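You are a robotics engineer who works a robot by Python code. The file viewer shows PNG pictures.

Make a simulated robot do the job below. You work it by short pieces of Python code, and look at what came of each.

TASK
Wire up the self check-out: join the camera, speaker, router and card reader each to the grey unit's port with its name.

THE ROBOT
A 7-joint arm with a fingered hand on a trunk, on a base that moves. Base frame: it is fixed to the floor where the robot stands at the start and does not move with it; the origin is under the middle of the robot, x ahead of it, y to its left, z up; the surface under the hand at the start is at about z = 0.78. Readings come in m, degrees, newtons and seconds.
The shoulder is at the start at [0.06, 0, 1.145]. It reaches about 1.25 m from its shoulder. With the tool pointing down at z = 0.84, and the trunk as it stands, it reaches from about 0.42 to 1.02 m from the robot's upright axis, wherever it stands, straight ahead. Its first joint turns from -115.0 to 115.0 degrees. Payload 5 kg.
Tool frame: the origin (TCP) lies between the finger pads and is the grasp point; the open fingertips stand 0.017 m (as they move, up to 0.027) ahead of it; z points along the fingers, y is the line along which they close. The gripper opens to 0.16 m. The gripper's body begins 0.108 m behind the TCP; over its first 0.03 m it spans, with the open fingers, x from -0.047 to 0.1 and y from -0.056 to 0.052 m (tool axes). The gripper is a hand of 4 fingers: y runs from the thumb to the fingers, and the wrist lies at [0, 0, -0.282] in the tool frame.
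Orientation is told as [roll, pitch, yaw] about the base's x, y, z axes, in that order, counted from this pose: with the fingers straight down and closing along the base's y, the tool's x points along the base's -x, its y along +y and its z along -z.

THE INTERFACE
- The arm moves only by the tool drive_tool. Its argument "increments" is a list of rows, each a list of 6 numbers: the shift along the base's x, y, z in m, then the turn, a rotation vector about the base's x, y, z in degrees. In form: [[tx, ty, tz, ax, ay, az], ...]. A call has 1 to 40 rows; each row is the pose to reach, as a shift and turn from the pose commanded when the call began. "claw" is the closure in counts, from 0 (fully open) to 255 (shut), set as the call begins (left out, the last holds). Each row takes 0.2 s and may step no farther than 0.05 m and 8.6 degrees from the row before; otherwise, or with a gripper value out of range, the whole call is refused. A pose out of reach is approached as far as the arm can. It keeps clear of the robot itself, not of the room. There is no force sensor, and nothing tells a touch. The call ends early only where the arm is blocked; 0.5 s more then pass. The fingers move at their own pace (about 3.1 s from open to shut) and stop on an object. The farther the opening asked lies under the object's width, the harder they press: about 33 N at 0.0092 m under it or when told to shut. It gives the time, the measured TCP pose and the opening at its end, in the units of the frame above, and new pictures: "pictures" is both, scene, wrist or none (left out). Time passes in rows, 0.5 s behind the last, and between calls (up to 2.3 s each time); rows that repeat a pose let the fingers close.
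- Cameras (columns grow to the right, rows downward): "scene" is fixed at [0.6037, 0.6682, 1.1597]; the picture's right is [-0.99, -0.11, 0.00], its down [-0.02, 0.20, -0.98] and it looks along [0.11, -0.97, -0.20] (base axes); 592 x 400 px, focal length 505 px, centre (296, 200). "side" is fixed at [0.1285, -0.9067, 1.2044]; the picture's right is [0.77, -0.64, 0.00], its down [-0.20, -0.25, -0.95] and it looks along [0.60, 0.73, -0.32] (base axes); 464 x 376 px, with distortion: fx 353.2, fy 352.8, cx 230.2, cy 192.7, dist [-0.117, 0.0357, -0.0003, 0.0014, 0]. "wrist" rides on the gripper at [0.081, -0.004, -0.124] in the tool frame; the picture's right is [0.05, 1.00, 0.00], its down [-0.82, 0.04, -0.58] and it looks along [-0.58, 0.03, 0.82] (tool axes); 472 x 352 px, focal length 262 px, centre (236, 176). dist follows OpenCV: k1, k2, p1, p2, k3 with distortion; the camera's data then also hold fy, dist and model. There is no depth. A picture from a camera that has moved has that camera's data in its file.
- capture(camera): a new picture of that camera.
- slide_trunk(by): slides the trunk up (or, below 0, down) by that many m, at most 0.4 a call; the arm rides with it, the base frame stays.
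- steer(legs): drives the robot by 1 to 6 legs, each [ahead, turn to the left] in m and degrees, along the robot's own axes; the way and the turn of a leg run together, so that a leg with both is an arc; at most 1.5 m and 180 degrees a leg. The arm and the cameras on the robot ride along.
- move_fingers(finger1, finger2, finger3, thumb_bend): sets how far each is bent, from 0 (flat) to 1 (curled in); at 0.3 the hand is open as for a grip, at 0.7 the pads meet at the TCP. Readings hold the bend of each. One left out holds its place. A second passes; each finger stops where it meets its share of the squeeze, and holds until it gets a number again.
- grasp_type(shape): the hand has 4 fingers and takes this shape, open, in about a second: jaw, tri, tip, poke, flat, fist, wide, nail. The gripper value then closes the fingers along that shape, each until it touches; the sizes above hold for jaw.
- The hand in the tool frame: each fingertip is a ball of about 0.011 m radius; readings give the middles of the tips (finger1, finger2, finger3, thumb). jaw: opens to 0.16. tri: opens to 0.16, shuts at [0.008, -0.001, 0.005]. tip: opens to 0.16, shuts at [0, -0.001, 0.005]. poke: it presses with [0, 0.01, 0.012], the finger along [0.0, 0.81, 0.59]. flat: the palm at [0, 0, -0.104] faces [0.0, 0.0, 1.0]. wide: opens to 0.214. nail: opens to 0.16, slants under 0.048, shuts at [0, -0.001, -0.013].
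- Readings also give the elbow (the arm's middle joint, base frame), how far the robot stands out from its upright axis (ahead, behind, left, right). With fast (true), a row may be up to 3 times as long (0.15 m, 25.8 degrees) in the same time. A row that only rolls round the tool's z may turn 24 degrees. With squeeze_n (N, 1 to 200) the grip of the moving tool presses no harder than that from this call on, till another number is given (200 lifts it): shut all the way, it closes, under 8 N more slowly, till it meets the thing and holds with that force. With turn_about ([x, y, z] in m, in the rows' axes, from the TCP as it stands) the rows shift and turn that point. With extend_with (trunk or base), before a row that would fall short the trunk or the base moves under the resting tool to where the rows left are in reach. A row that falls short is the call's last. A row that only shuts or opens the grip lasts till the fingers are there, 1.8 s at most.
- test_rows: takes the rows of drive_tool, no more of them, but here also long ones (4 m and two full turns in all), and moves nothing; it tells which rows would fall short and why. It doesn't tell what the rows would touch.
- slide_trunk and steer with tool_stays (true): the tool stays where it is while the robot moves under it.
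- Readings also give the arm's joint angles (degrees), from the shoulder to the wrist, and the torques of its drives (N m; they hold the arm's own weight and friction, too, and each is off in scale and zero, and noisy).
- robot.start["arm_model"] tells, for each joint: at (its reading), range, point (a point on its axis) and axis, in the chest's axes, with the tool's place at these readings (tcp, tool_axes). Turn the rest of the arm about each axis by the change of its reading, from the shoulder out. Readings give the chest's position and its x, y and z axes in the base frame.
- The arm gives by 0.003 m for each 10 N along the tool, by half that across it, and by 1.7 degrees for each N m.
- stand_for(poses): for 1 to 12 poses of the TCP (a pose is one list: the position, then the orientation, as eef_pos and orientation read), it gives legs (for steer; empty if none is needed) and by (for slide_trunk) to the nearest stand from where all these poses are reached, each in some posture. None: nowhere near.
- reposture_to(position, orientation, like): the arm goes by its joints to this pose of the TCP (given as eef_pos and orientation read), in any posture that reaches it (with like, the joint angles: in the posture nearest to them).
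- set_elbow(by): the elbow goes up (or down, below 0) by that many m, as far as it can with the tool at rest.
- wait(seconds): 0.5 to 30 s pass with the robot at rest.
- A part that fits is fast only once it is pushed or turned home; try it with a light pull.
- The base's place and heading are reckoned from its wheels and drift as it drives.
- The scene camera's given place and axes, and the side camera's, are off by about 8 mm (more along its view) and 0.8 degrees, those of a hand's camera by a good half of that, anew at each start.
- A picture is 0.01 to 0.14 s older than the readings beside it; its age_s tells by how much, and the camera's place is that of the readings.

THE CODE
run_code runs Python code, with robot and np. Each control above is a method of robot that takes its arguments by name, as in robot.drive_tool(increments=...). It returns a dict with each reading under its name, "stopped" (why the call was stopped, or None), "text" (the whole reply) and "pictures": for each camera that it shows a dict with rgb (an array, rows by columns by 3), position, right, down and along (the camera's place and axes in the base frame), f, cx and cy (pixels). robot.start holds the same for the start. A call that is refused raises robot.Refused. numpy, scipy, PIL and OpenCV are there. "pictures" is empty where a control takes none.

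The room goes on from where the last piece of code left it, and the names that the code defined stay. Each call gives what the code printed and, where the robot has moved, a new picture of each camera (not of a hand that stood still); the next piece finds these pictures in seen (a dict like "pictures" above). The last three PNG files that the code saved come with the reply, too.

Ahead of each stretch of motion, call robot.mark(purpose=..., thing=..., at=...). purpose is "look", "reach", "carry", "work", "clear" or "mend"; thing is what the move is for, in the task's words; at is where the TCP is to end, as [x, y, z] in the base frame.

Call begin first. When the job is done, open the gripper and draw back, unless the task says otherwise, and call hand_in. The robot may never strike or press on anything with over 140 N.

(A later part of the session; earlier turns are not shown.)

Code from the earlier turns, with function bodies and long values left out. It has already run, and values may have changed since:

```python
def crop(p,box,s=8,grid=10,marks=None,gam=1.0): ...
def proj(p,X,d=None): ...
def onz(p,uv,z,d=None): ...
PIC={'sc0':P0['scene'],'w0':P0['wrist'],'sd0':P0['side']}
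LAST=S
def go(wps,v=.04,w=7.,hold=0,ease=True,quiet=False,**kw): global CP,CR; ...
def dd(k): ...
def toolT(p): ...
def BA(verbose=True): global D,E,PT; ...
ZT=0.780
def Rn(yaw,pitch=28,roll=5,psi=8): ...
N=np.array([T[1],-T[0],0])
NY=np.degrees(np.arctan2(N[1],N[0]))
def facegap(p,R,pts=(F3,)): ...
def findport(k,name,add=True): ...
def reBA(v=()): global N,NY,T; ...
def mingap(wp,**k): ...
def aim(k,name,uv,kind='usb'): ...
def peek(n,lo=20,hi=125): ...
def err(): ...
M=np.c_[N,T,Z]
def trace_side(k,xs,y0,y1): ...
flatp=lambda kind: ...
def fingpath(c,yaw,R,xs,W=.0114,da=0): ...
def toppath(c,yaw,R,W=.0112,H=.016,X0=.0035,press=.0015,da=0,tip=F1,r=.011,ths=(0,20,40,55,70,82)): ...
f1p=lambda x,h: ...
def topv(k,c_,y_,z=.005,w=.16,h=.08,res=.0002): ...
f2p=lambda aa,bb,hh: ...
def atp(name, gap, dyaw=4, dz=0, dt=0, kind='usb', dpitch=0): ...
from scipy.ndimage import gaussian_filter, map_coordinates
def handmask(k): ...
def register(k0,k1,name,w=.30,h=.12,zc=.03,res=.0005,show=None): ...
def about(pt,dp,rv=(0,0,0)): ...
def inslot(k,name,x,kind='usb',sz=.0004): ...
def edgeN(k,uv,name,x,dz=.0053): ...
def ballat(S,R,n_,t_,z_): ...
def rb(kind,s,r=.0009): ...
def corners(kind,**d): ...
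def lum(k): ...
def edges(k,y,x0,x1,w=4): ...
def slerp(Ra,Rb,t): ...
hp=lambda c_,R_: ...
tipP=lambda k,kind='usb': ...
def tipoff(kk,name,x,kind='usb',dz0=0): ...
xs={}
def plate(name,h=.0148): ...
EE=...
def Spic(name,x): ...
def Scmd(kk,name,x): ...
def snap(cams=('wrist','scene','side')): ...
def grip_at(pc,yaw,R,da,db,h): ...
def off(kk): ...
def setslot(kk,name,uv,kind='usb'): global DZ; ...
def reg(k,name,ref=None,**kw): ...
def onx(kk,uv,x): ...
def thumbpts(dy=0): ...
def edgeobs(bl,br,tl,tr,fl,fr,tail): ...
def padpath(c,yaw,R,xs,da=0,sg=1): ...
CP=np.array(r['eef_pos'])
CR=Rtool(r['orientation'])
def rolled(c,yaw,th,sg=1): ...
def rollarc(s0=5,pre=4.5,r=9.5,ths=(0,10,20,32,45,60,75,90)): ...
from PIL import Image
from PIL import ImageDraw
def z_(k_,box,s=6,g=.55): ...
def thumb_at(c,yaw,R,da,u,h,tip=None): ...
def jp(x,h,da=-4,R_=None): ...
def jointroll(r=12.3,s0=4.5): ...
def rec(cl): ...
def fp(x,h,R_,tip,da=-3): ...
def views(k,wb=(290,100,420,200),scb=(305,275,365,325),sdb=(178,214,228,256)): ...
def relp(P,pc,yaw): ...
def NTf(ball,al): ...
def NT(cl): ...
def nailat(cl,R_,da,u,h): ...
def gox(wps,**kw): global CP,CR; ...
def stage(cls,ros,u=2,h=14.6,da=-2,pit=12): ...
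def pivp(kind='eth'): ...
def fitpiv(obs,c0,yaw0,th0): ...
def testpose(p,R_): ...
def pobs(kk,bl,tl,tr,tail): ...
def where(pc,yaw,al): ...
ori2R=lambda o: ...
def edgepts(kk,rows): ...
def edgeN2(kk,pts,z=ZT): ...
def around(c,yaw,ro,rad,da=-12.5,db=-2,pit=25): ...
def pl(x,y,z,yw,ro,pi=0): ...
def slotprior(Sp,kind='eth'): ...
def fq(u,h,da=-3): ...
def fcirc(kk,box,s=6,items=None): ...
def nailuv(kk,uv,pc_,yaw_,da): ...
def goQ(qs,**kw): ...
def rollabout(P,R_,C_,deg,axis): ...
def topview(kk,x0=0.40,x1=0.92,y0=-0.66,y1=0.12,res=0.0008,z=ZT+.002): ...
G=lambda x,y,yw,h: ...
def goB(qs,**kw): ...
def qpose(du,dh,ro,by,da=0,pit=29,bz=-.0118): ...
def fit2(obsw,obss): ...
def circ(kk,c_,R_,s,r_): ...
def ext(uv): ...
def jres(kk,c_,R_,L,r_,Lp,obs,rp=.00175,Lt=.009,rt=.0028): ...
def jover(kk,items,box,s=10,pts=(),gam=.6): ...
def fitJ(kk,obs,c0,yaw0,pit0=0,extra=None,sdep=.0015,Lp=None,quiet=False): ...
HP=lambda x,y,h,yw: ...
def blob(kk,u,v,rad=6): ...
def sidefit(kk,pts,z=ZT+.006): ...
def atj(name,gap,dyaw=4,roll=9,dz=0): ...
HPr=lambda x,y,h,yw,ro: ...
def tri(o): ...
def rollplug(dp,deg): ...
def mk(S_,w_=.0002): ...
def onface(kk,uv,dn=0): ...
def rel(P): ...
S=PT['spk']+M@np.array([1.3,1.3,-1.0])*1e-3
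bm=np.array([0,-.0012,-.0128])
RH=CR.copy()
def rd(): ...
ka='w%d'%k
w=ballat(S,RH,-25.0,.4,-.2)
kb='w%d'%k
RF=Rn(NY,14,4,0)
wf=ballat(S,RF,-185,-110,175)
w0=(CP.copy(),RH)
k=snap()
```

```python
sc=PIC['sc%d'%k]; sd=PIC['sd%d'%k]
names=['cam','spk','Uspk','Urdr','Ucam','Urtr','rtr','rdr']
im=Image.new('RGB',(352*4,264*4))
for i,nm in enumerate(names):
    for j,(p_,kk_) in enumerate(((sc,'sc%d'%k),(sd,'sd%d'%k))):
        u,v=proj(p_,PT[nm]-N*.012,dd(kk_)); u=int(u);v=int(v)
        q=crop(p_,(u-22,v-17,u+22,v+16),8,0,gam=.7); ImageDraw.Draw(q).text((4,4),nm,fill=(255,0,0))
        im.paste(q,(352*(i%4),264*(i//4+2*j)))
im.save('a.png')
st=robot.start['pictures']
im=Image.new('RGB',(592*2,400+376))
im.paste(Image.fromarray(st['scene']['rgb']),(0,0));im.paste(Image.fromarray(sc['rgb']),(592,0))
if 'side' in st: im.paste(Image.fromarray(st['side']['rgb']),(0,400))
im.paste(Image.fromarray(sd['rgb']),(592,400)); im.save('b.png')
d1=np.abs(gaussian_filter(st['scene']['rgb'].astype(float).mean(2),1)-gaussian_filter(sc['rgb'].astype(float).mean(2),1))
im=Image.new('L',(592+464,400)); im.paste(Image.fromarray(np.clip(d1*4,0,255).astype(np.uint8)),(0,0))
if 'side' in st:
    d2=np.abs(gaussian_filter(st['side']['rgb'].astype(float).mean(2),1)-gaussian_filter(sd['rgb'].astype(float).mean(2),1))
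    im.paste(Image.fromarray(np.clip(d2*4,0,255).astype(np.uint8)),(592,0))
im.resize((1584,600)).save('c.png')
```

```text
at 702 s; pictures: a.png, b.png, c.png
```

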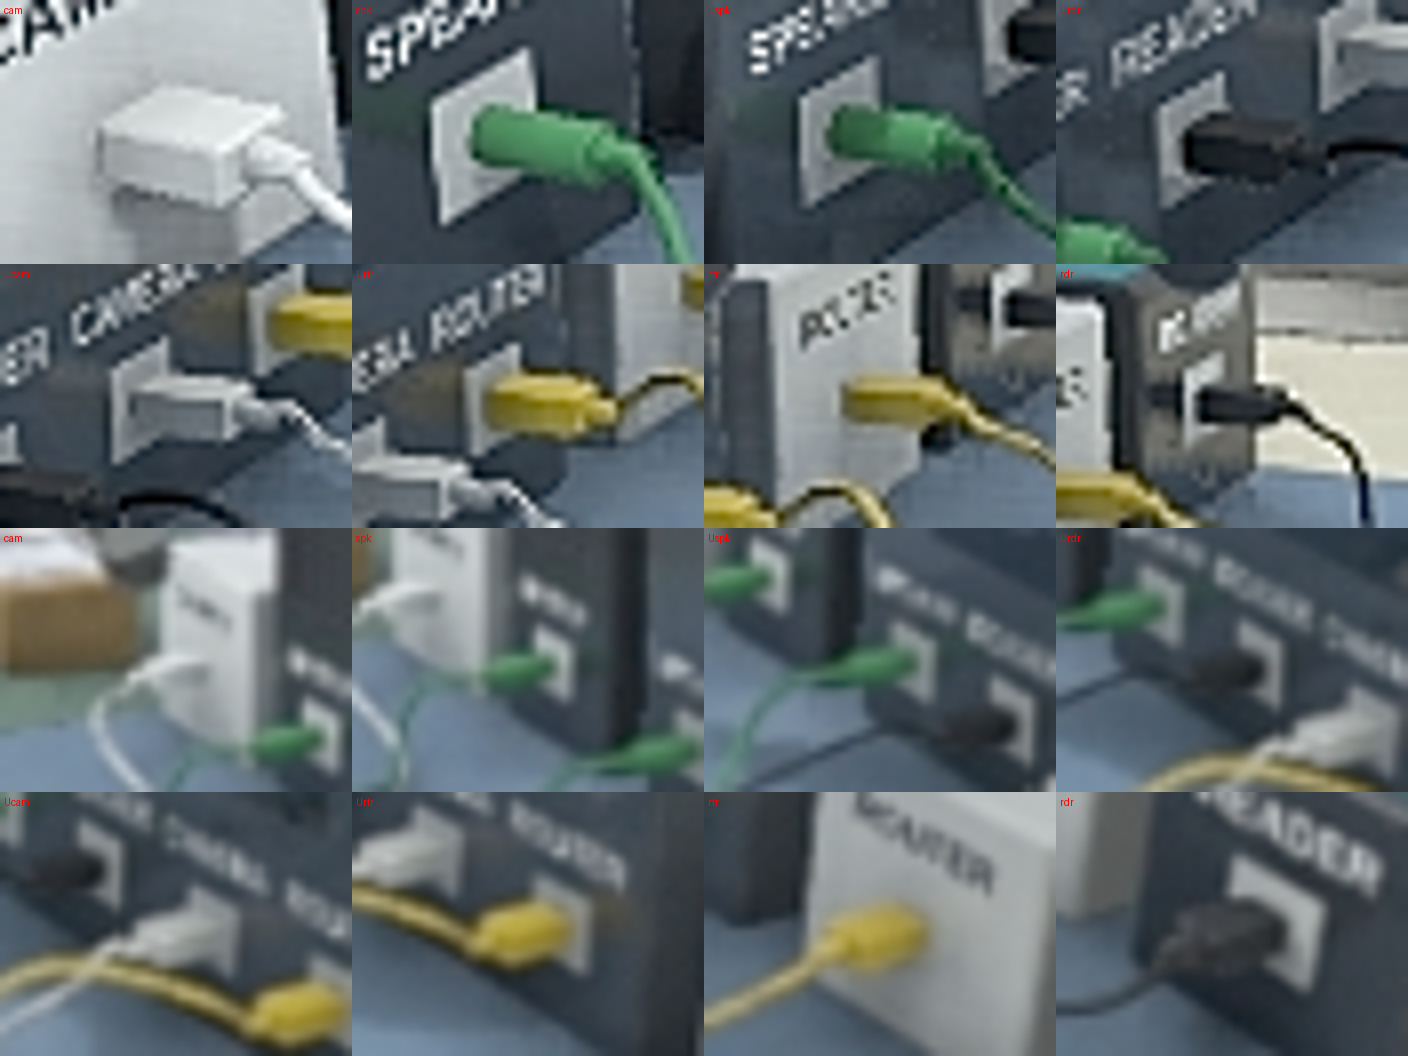

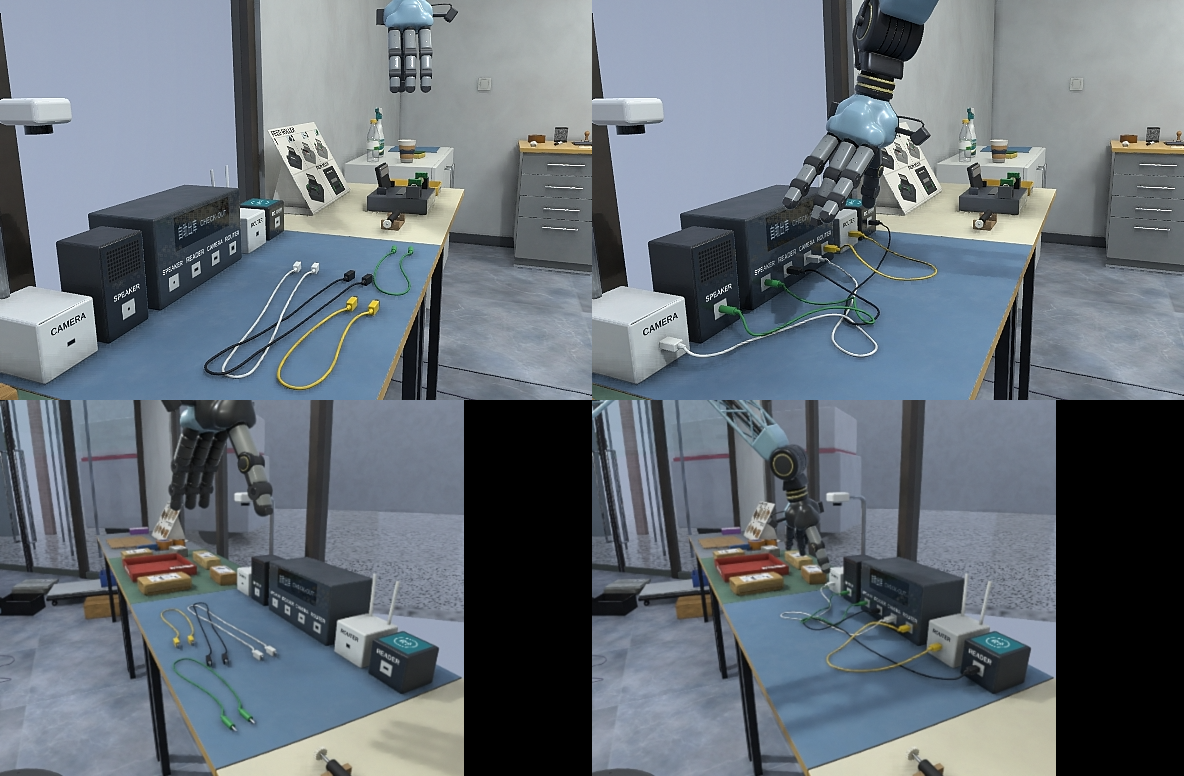

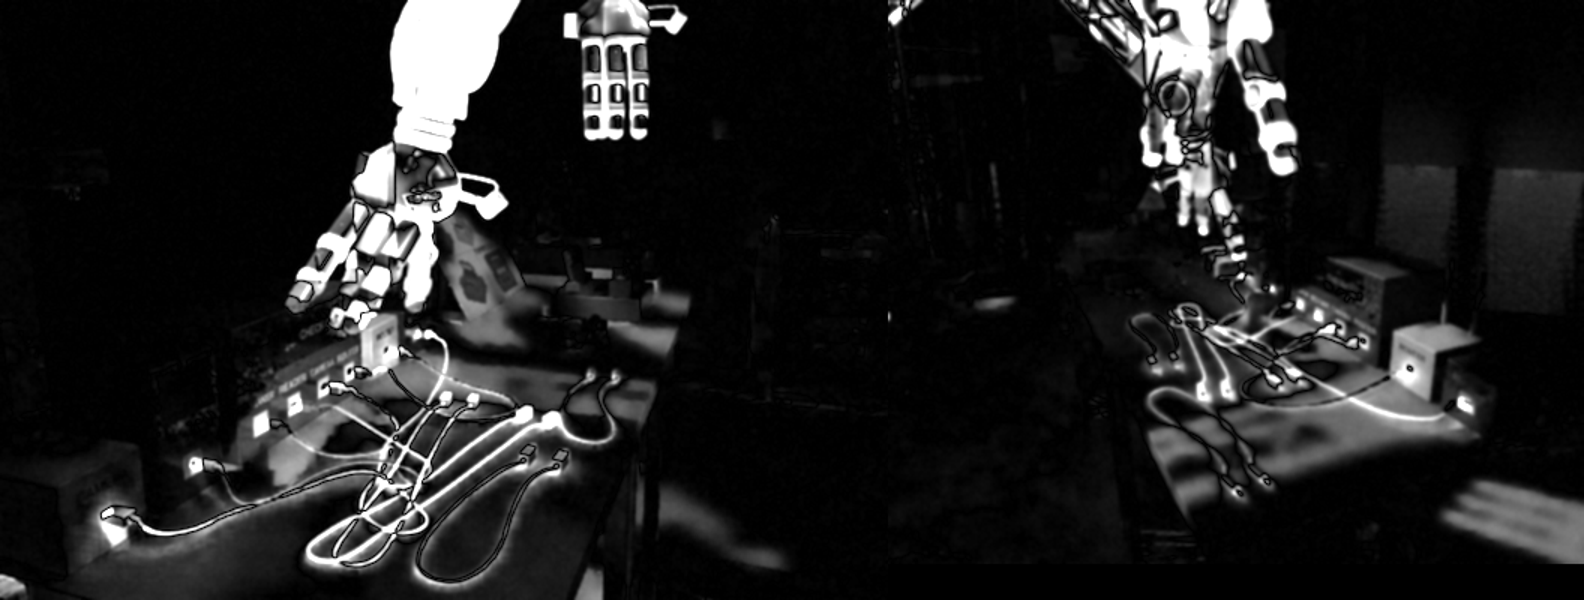

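```python
im=Image.new('RGB',(1400,900))
im.paste(crop(st['scene'],(0,360,70,400),10,10),(0,0)); im.paste(crop(sc,(0,360,70,400),10,10),(700,0))
im.paste(crop(st['side'],(140,130,280,210),5,10,gam=.8),(0,420)); im.paste(crop(sd,(140,130,280,210),5,10,gam=.8),(700,420))
im.save('a.png')
ks=sorted(int(n[2:]) for n in PIC if n.startswith('sc') and n[2:].isdigit())
prev=None
for j in ks:
    m=PIC['sc%d'%j]['rgb'][388:398,0:10].reshape(-1,3).mean(0).round()
    if prev is None or np.abs(m-prev).max()>15: print(j,m,EE.get('w%d'%j))
    prev=m
```

```text
0 [151. 122.  79.] None
33 [37. 49. 46.] None
34 [71. 94. 85.] None
at 702 s; pictures: a.png
```

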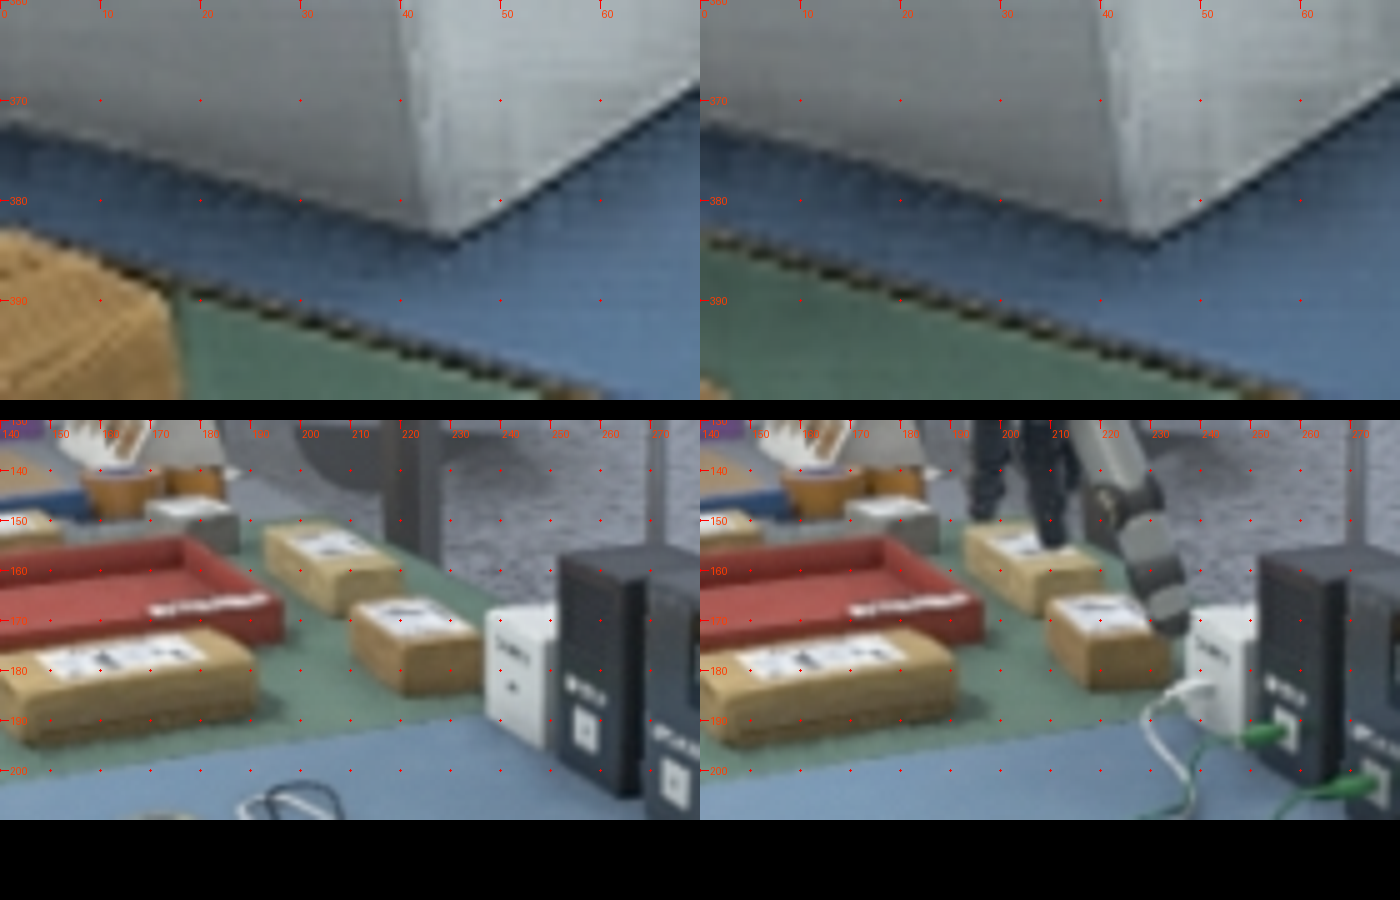

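```python
im=Image.new('RGB',(1400,1000))
im.paste(crop(st['side'],(200,155,250,190),14,5,gam=.8),(0,0)); im.paste(crop(sd,(200,155,250,190),14,5,gam=.8),(700,0))
js=[j for j in range(34,300) if 'sd%d'%j in PIC]
j2=264
im.paste(crop(PIC['sd%d'%j2],(200,155,250,190),14,5,gam=.8),(700,500))
im.paste(crop(PIC['sd33'],(200,155,250,190),14,5,gam=.8),(0,500))
im.save('a.png')
im=Image.new('RGB',(1400,500))
for i,j in enumerate((32,33)):
    im.paste(crop(PIC['sc%d'%j],(0,220,233,400),3,0),(700*i,0))
im.save('b.png')
```

```text
at 702 s; pictures: a.png, b.png
```

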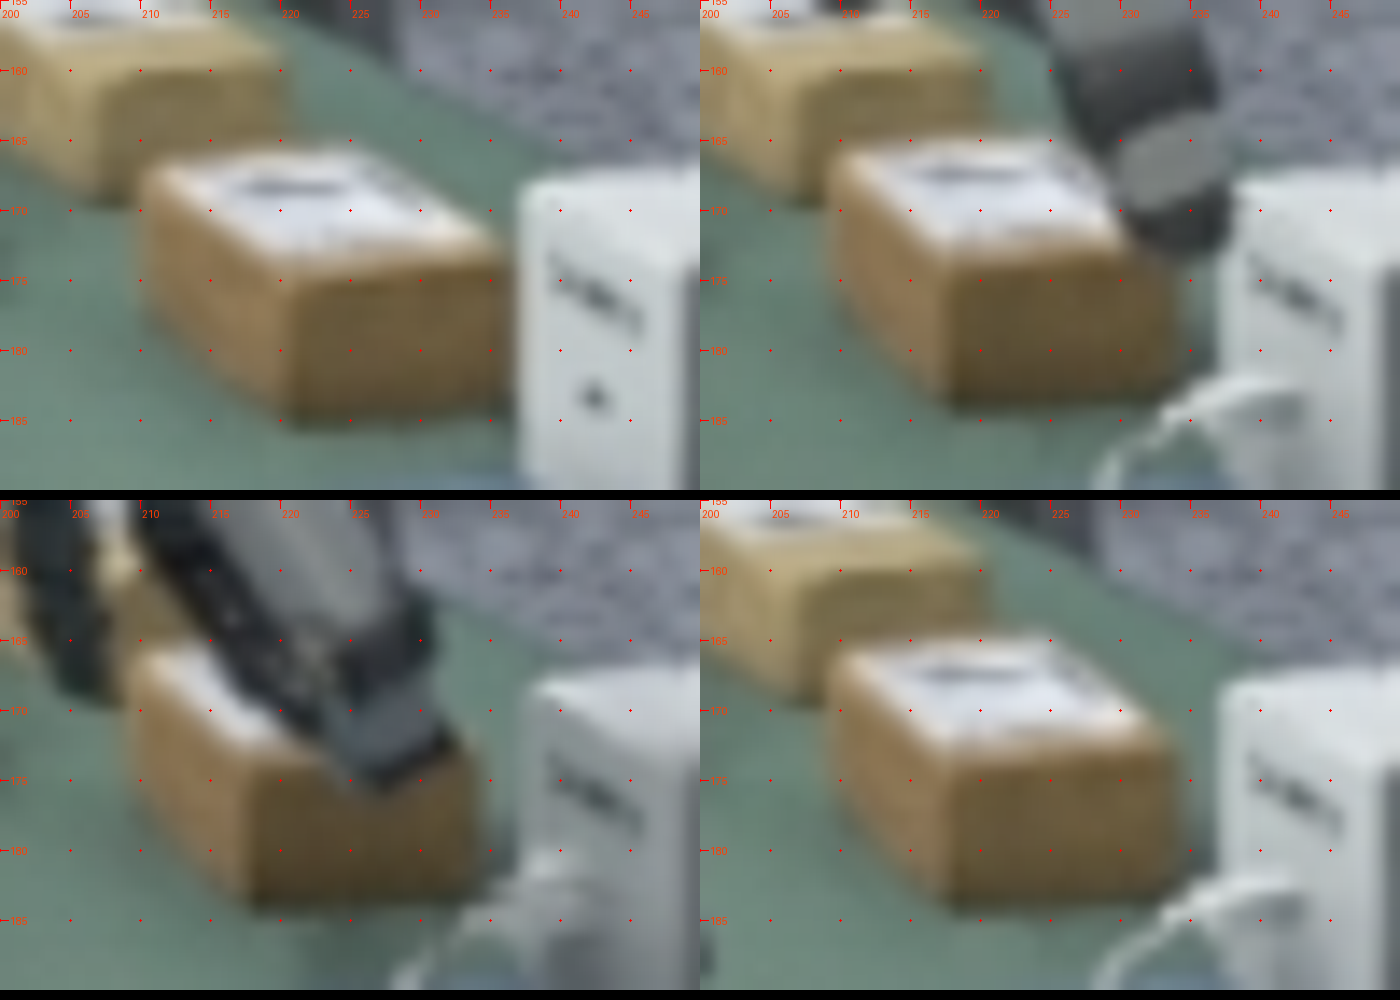

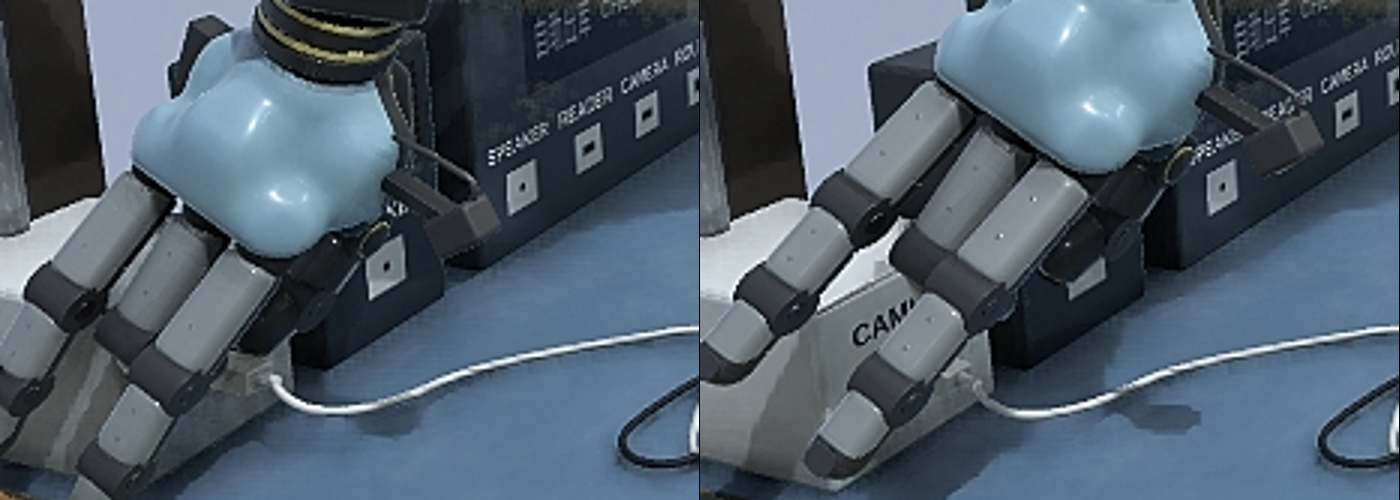

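```python
d_=dd('sd%d'%k)
A=[onz(sd,u,ZT,d_) for u in ((221,185.5),(210,177.8),(237,184.6))]
B=[onz(sd,u,ZT,d_) for u in ((217.8,184.3),(209.1,177.0),(234,183.7))]
for a_,b_ in zip(A,B): print(a_.round(3),b_.round(3),round(np.linalg.norm(a_-b_)*1e3,1),'mm')
ang=lambda v:np.degrees(np.arctan2(v[1],v[0]))
print('turn',round(ang(B[1]-B[0])-ang(A[1]-A[0]),1),round(ang(B[2]-B[0])-ang(A[2]-A[0]),1))
```

```text
[0.992 0.194 0.78 ] [0.993 0.216 0.78 ] 22.7 mm
[1.03 0.32 0.78] [1.035 0.334 0.78 ] 14.4 mm
[1.05  0.158 0.78 ] [1.049 0.177 0.78 ] 18.5 mm
turn -3.1 -3.7
at 702 s; pictures: none, as the robot has not moved
```

Request:
hand_in()

```text
Handed in.
```

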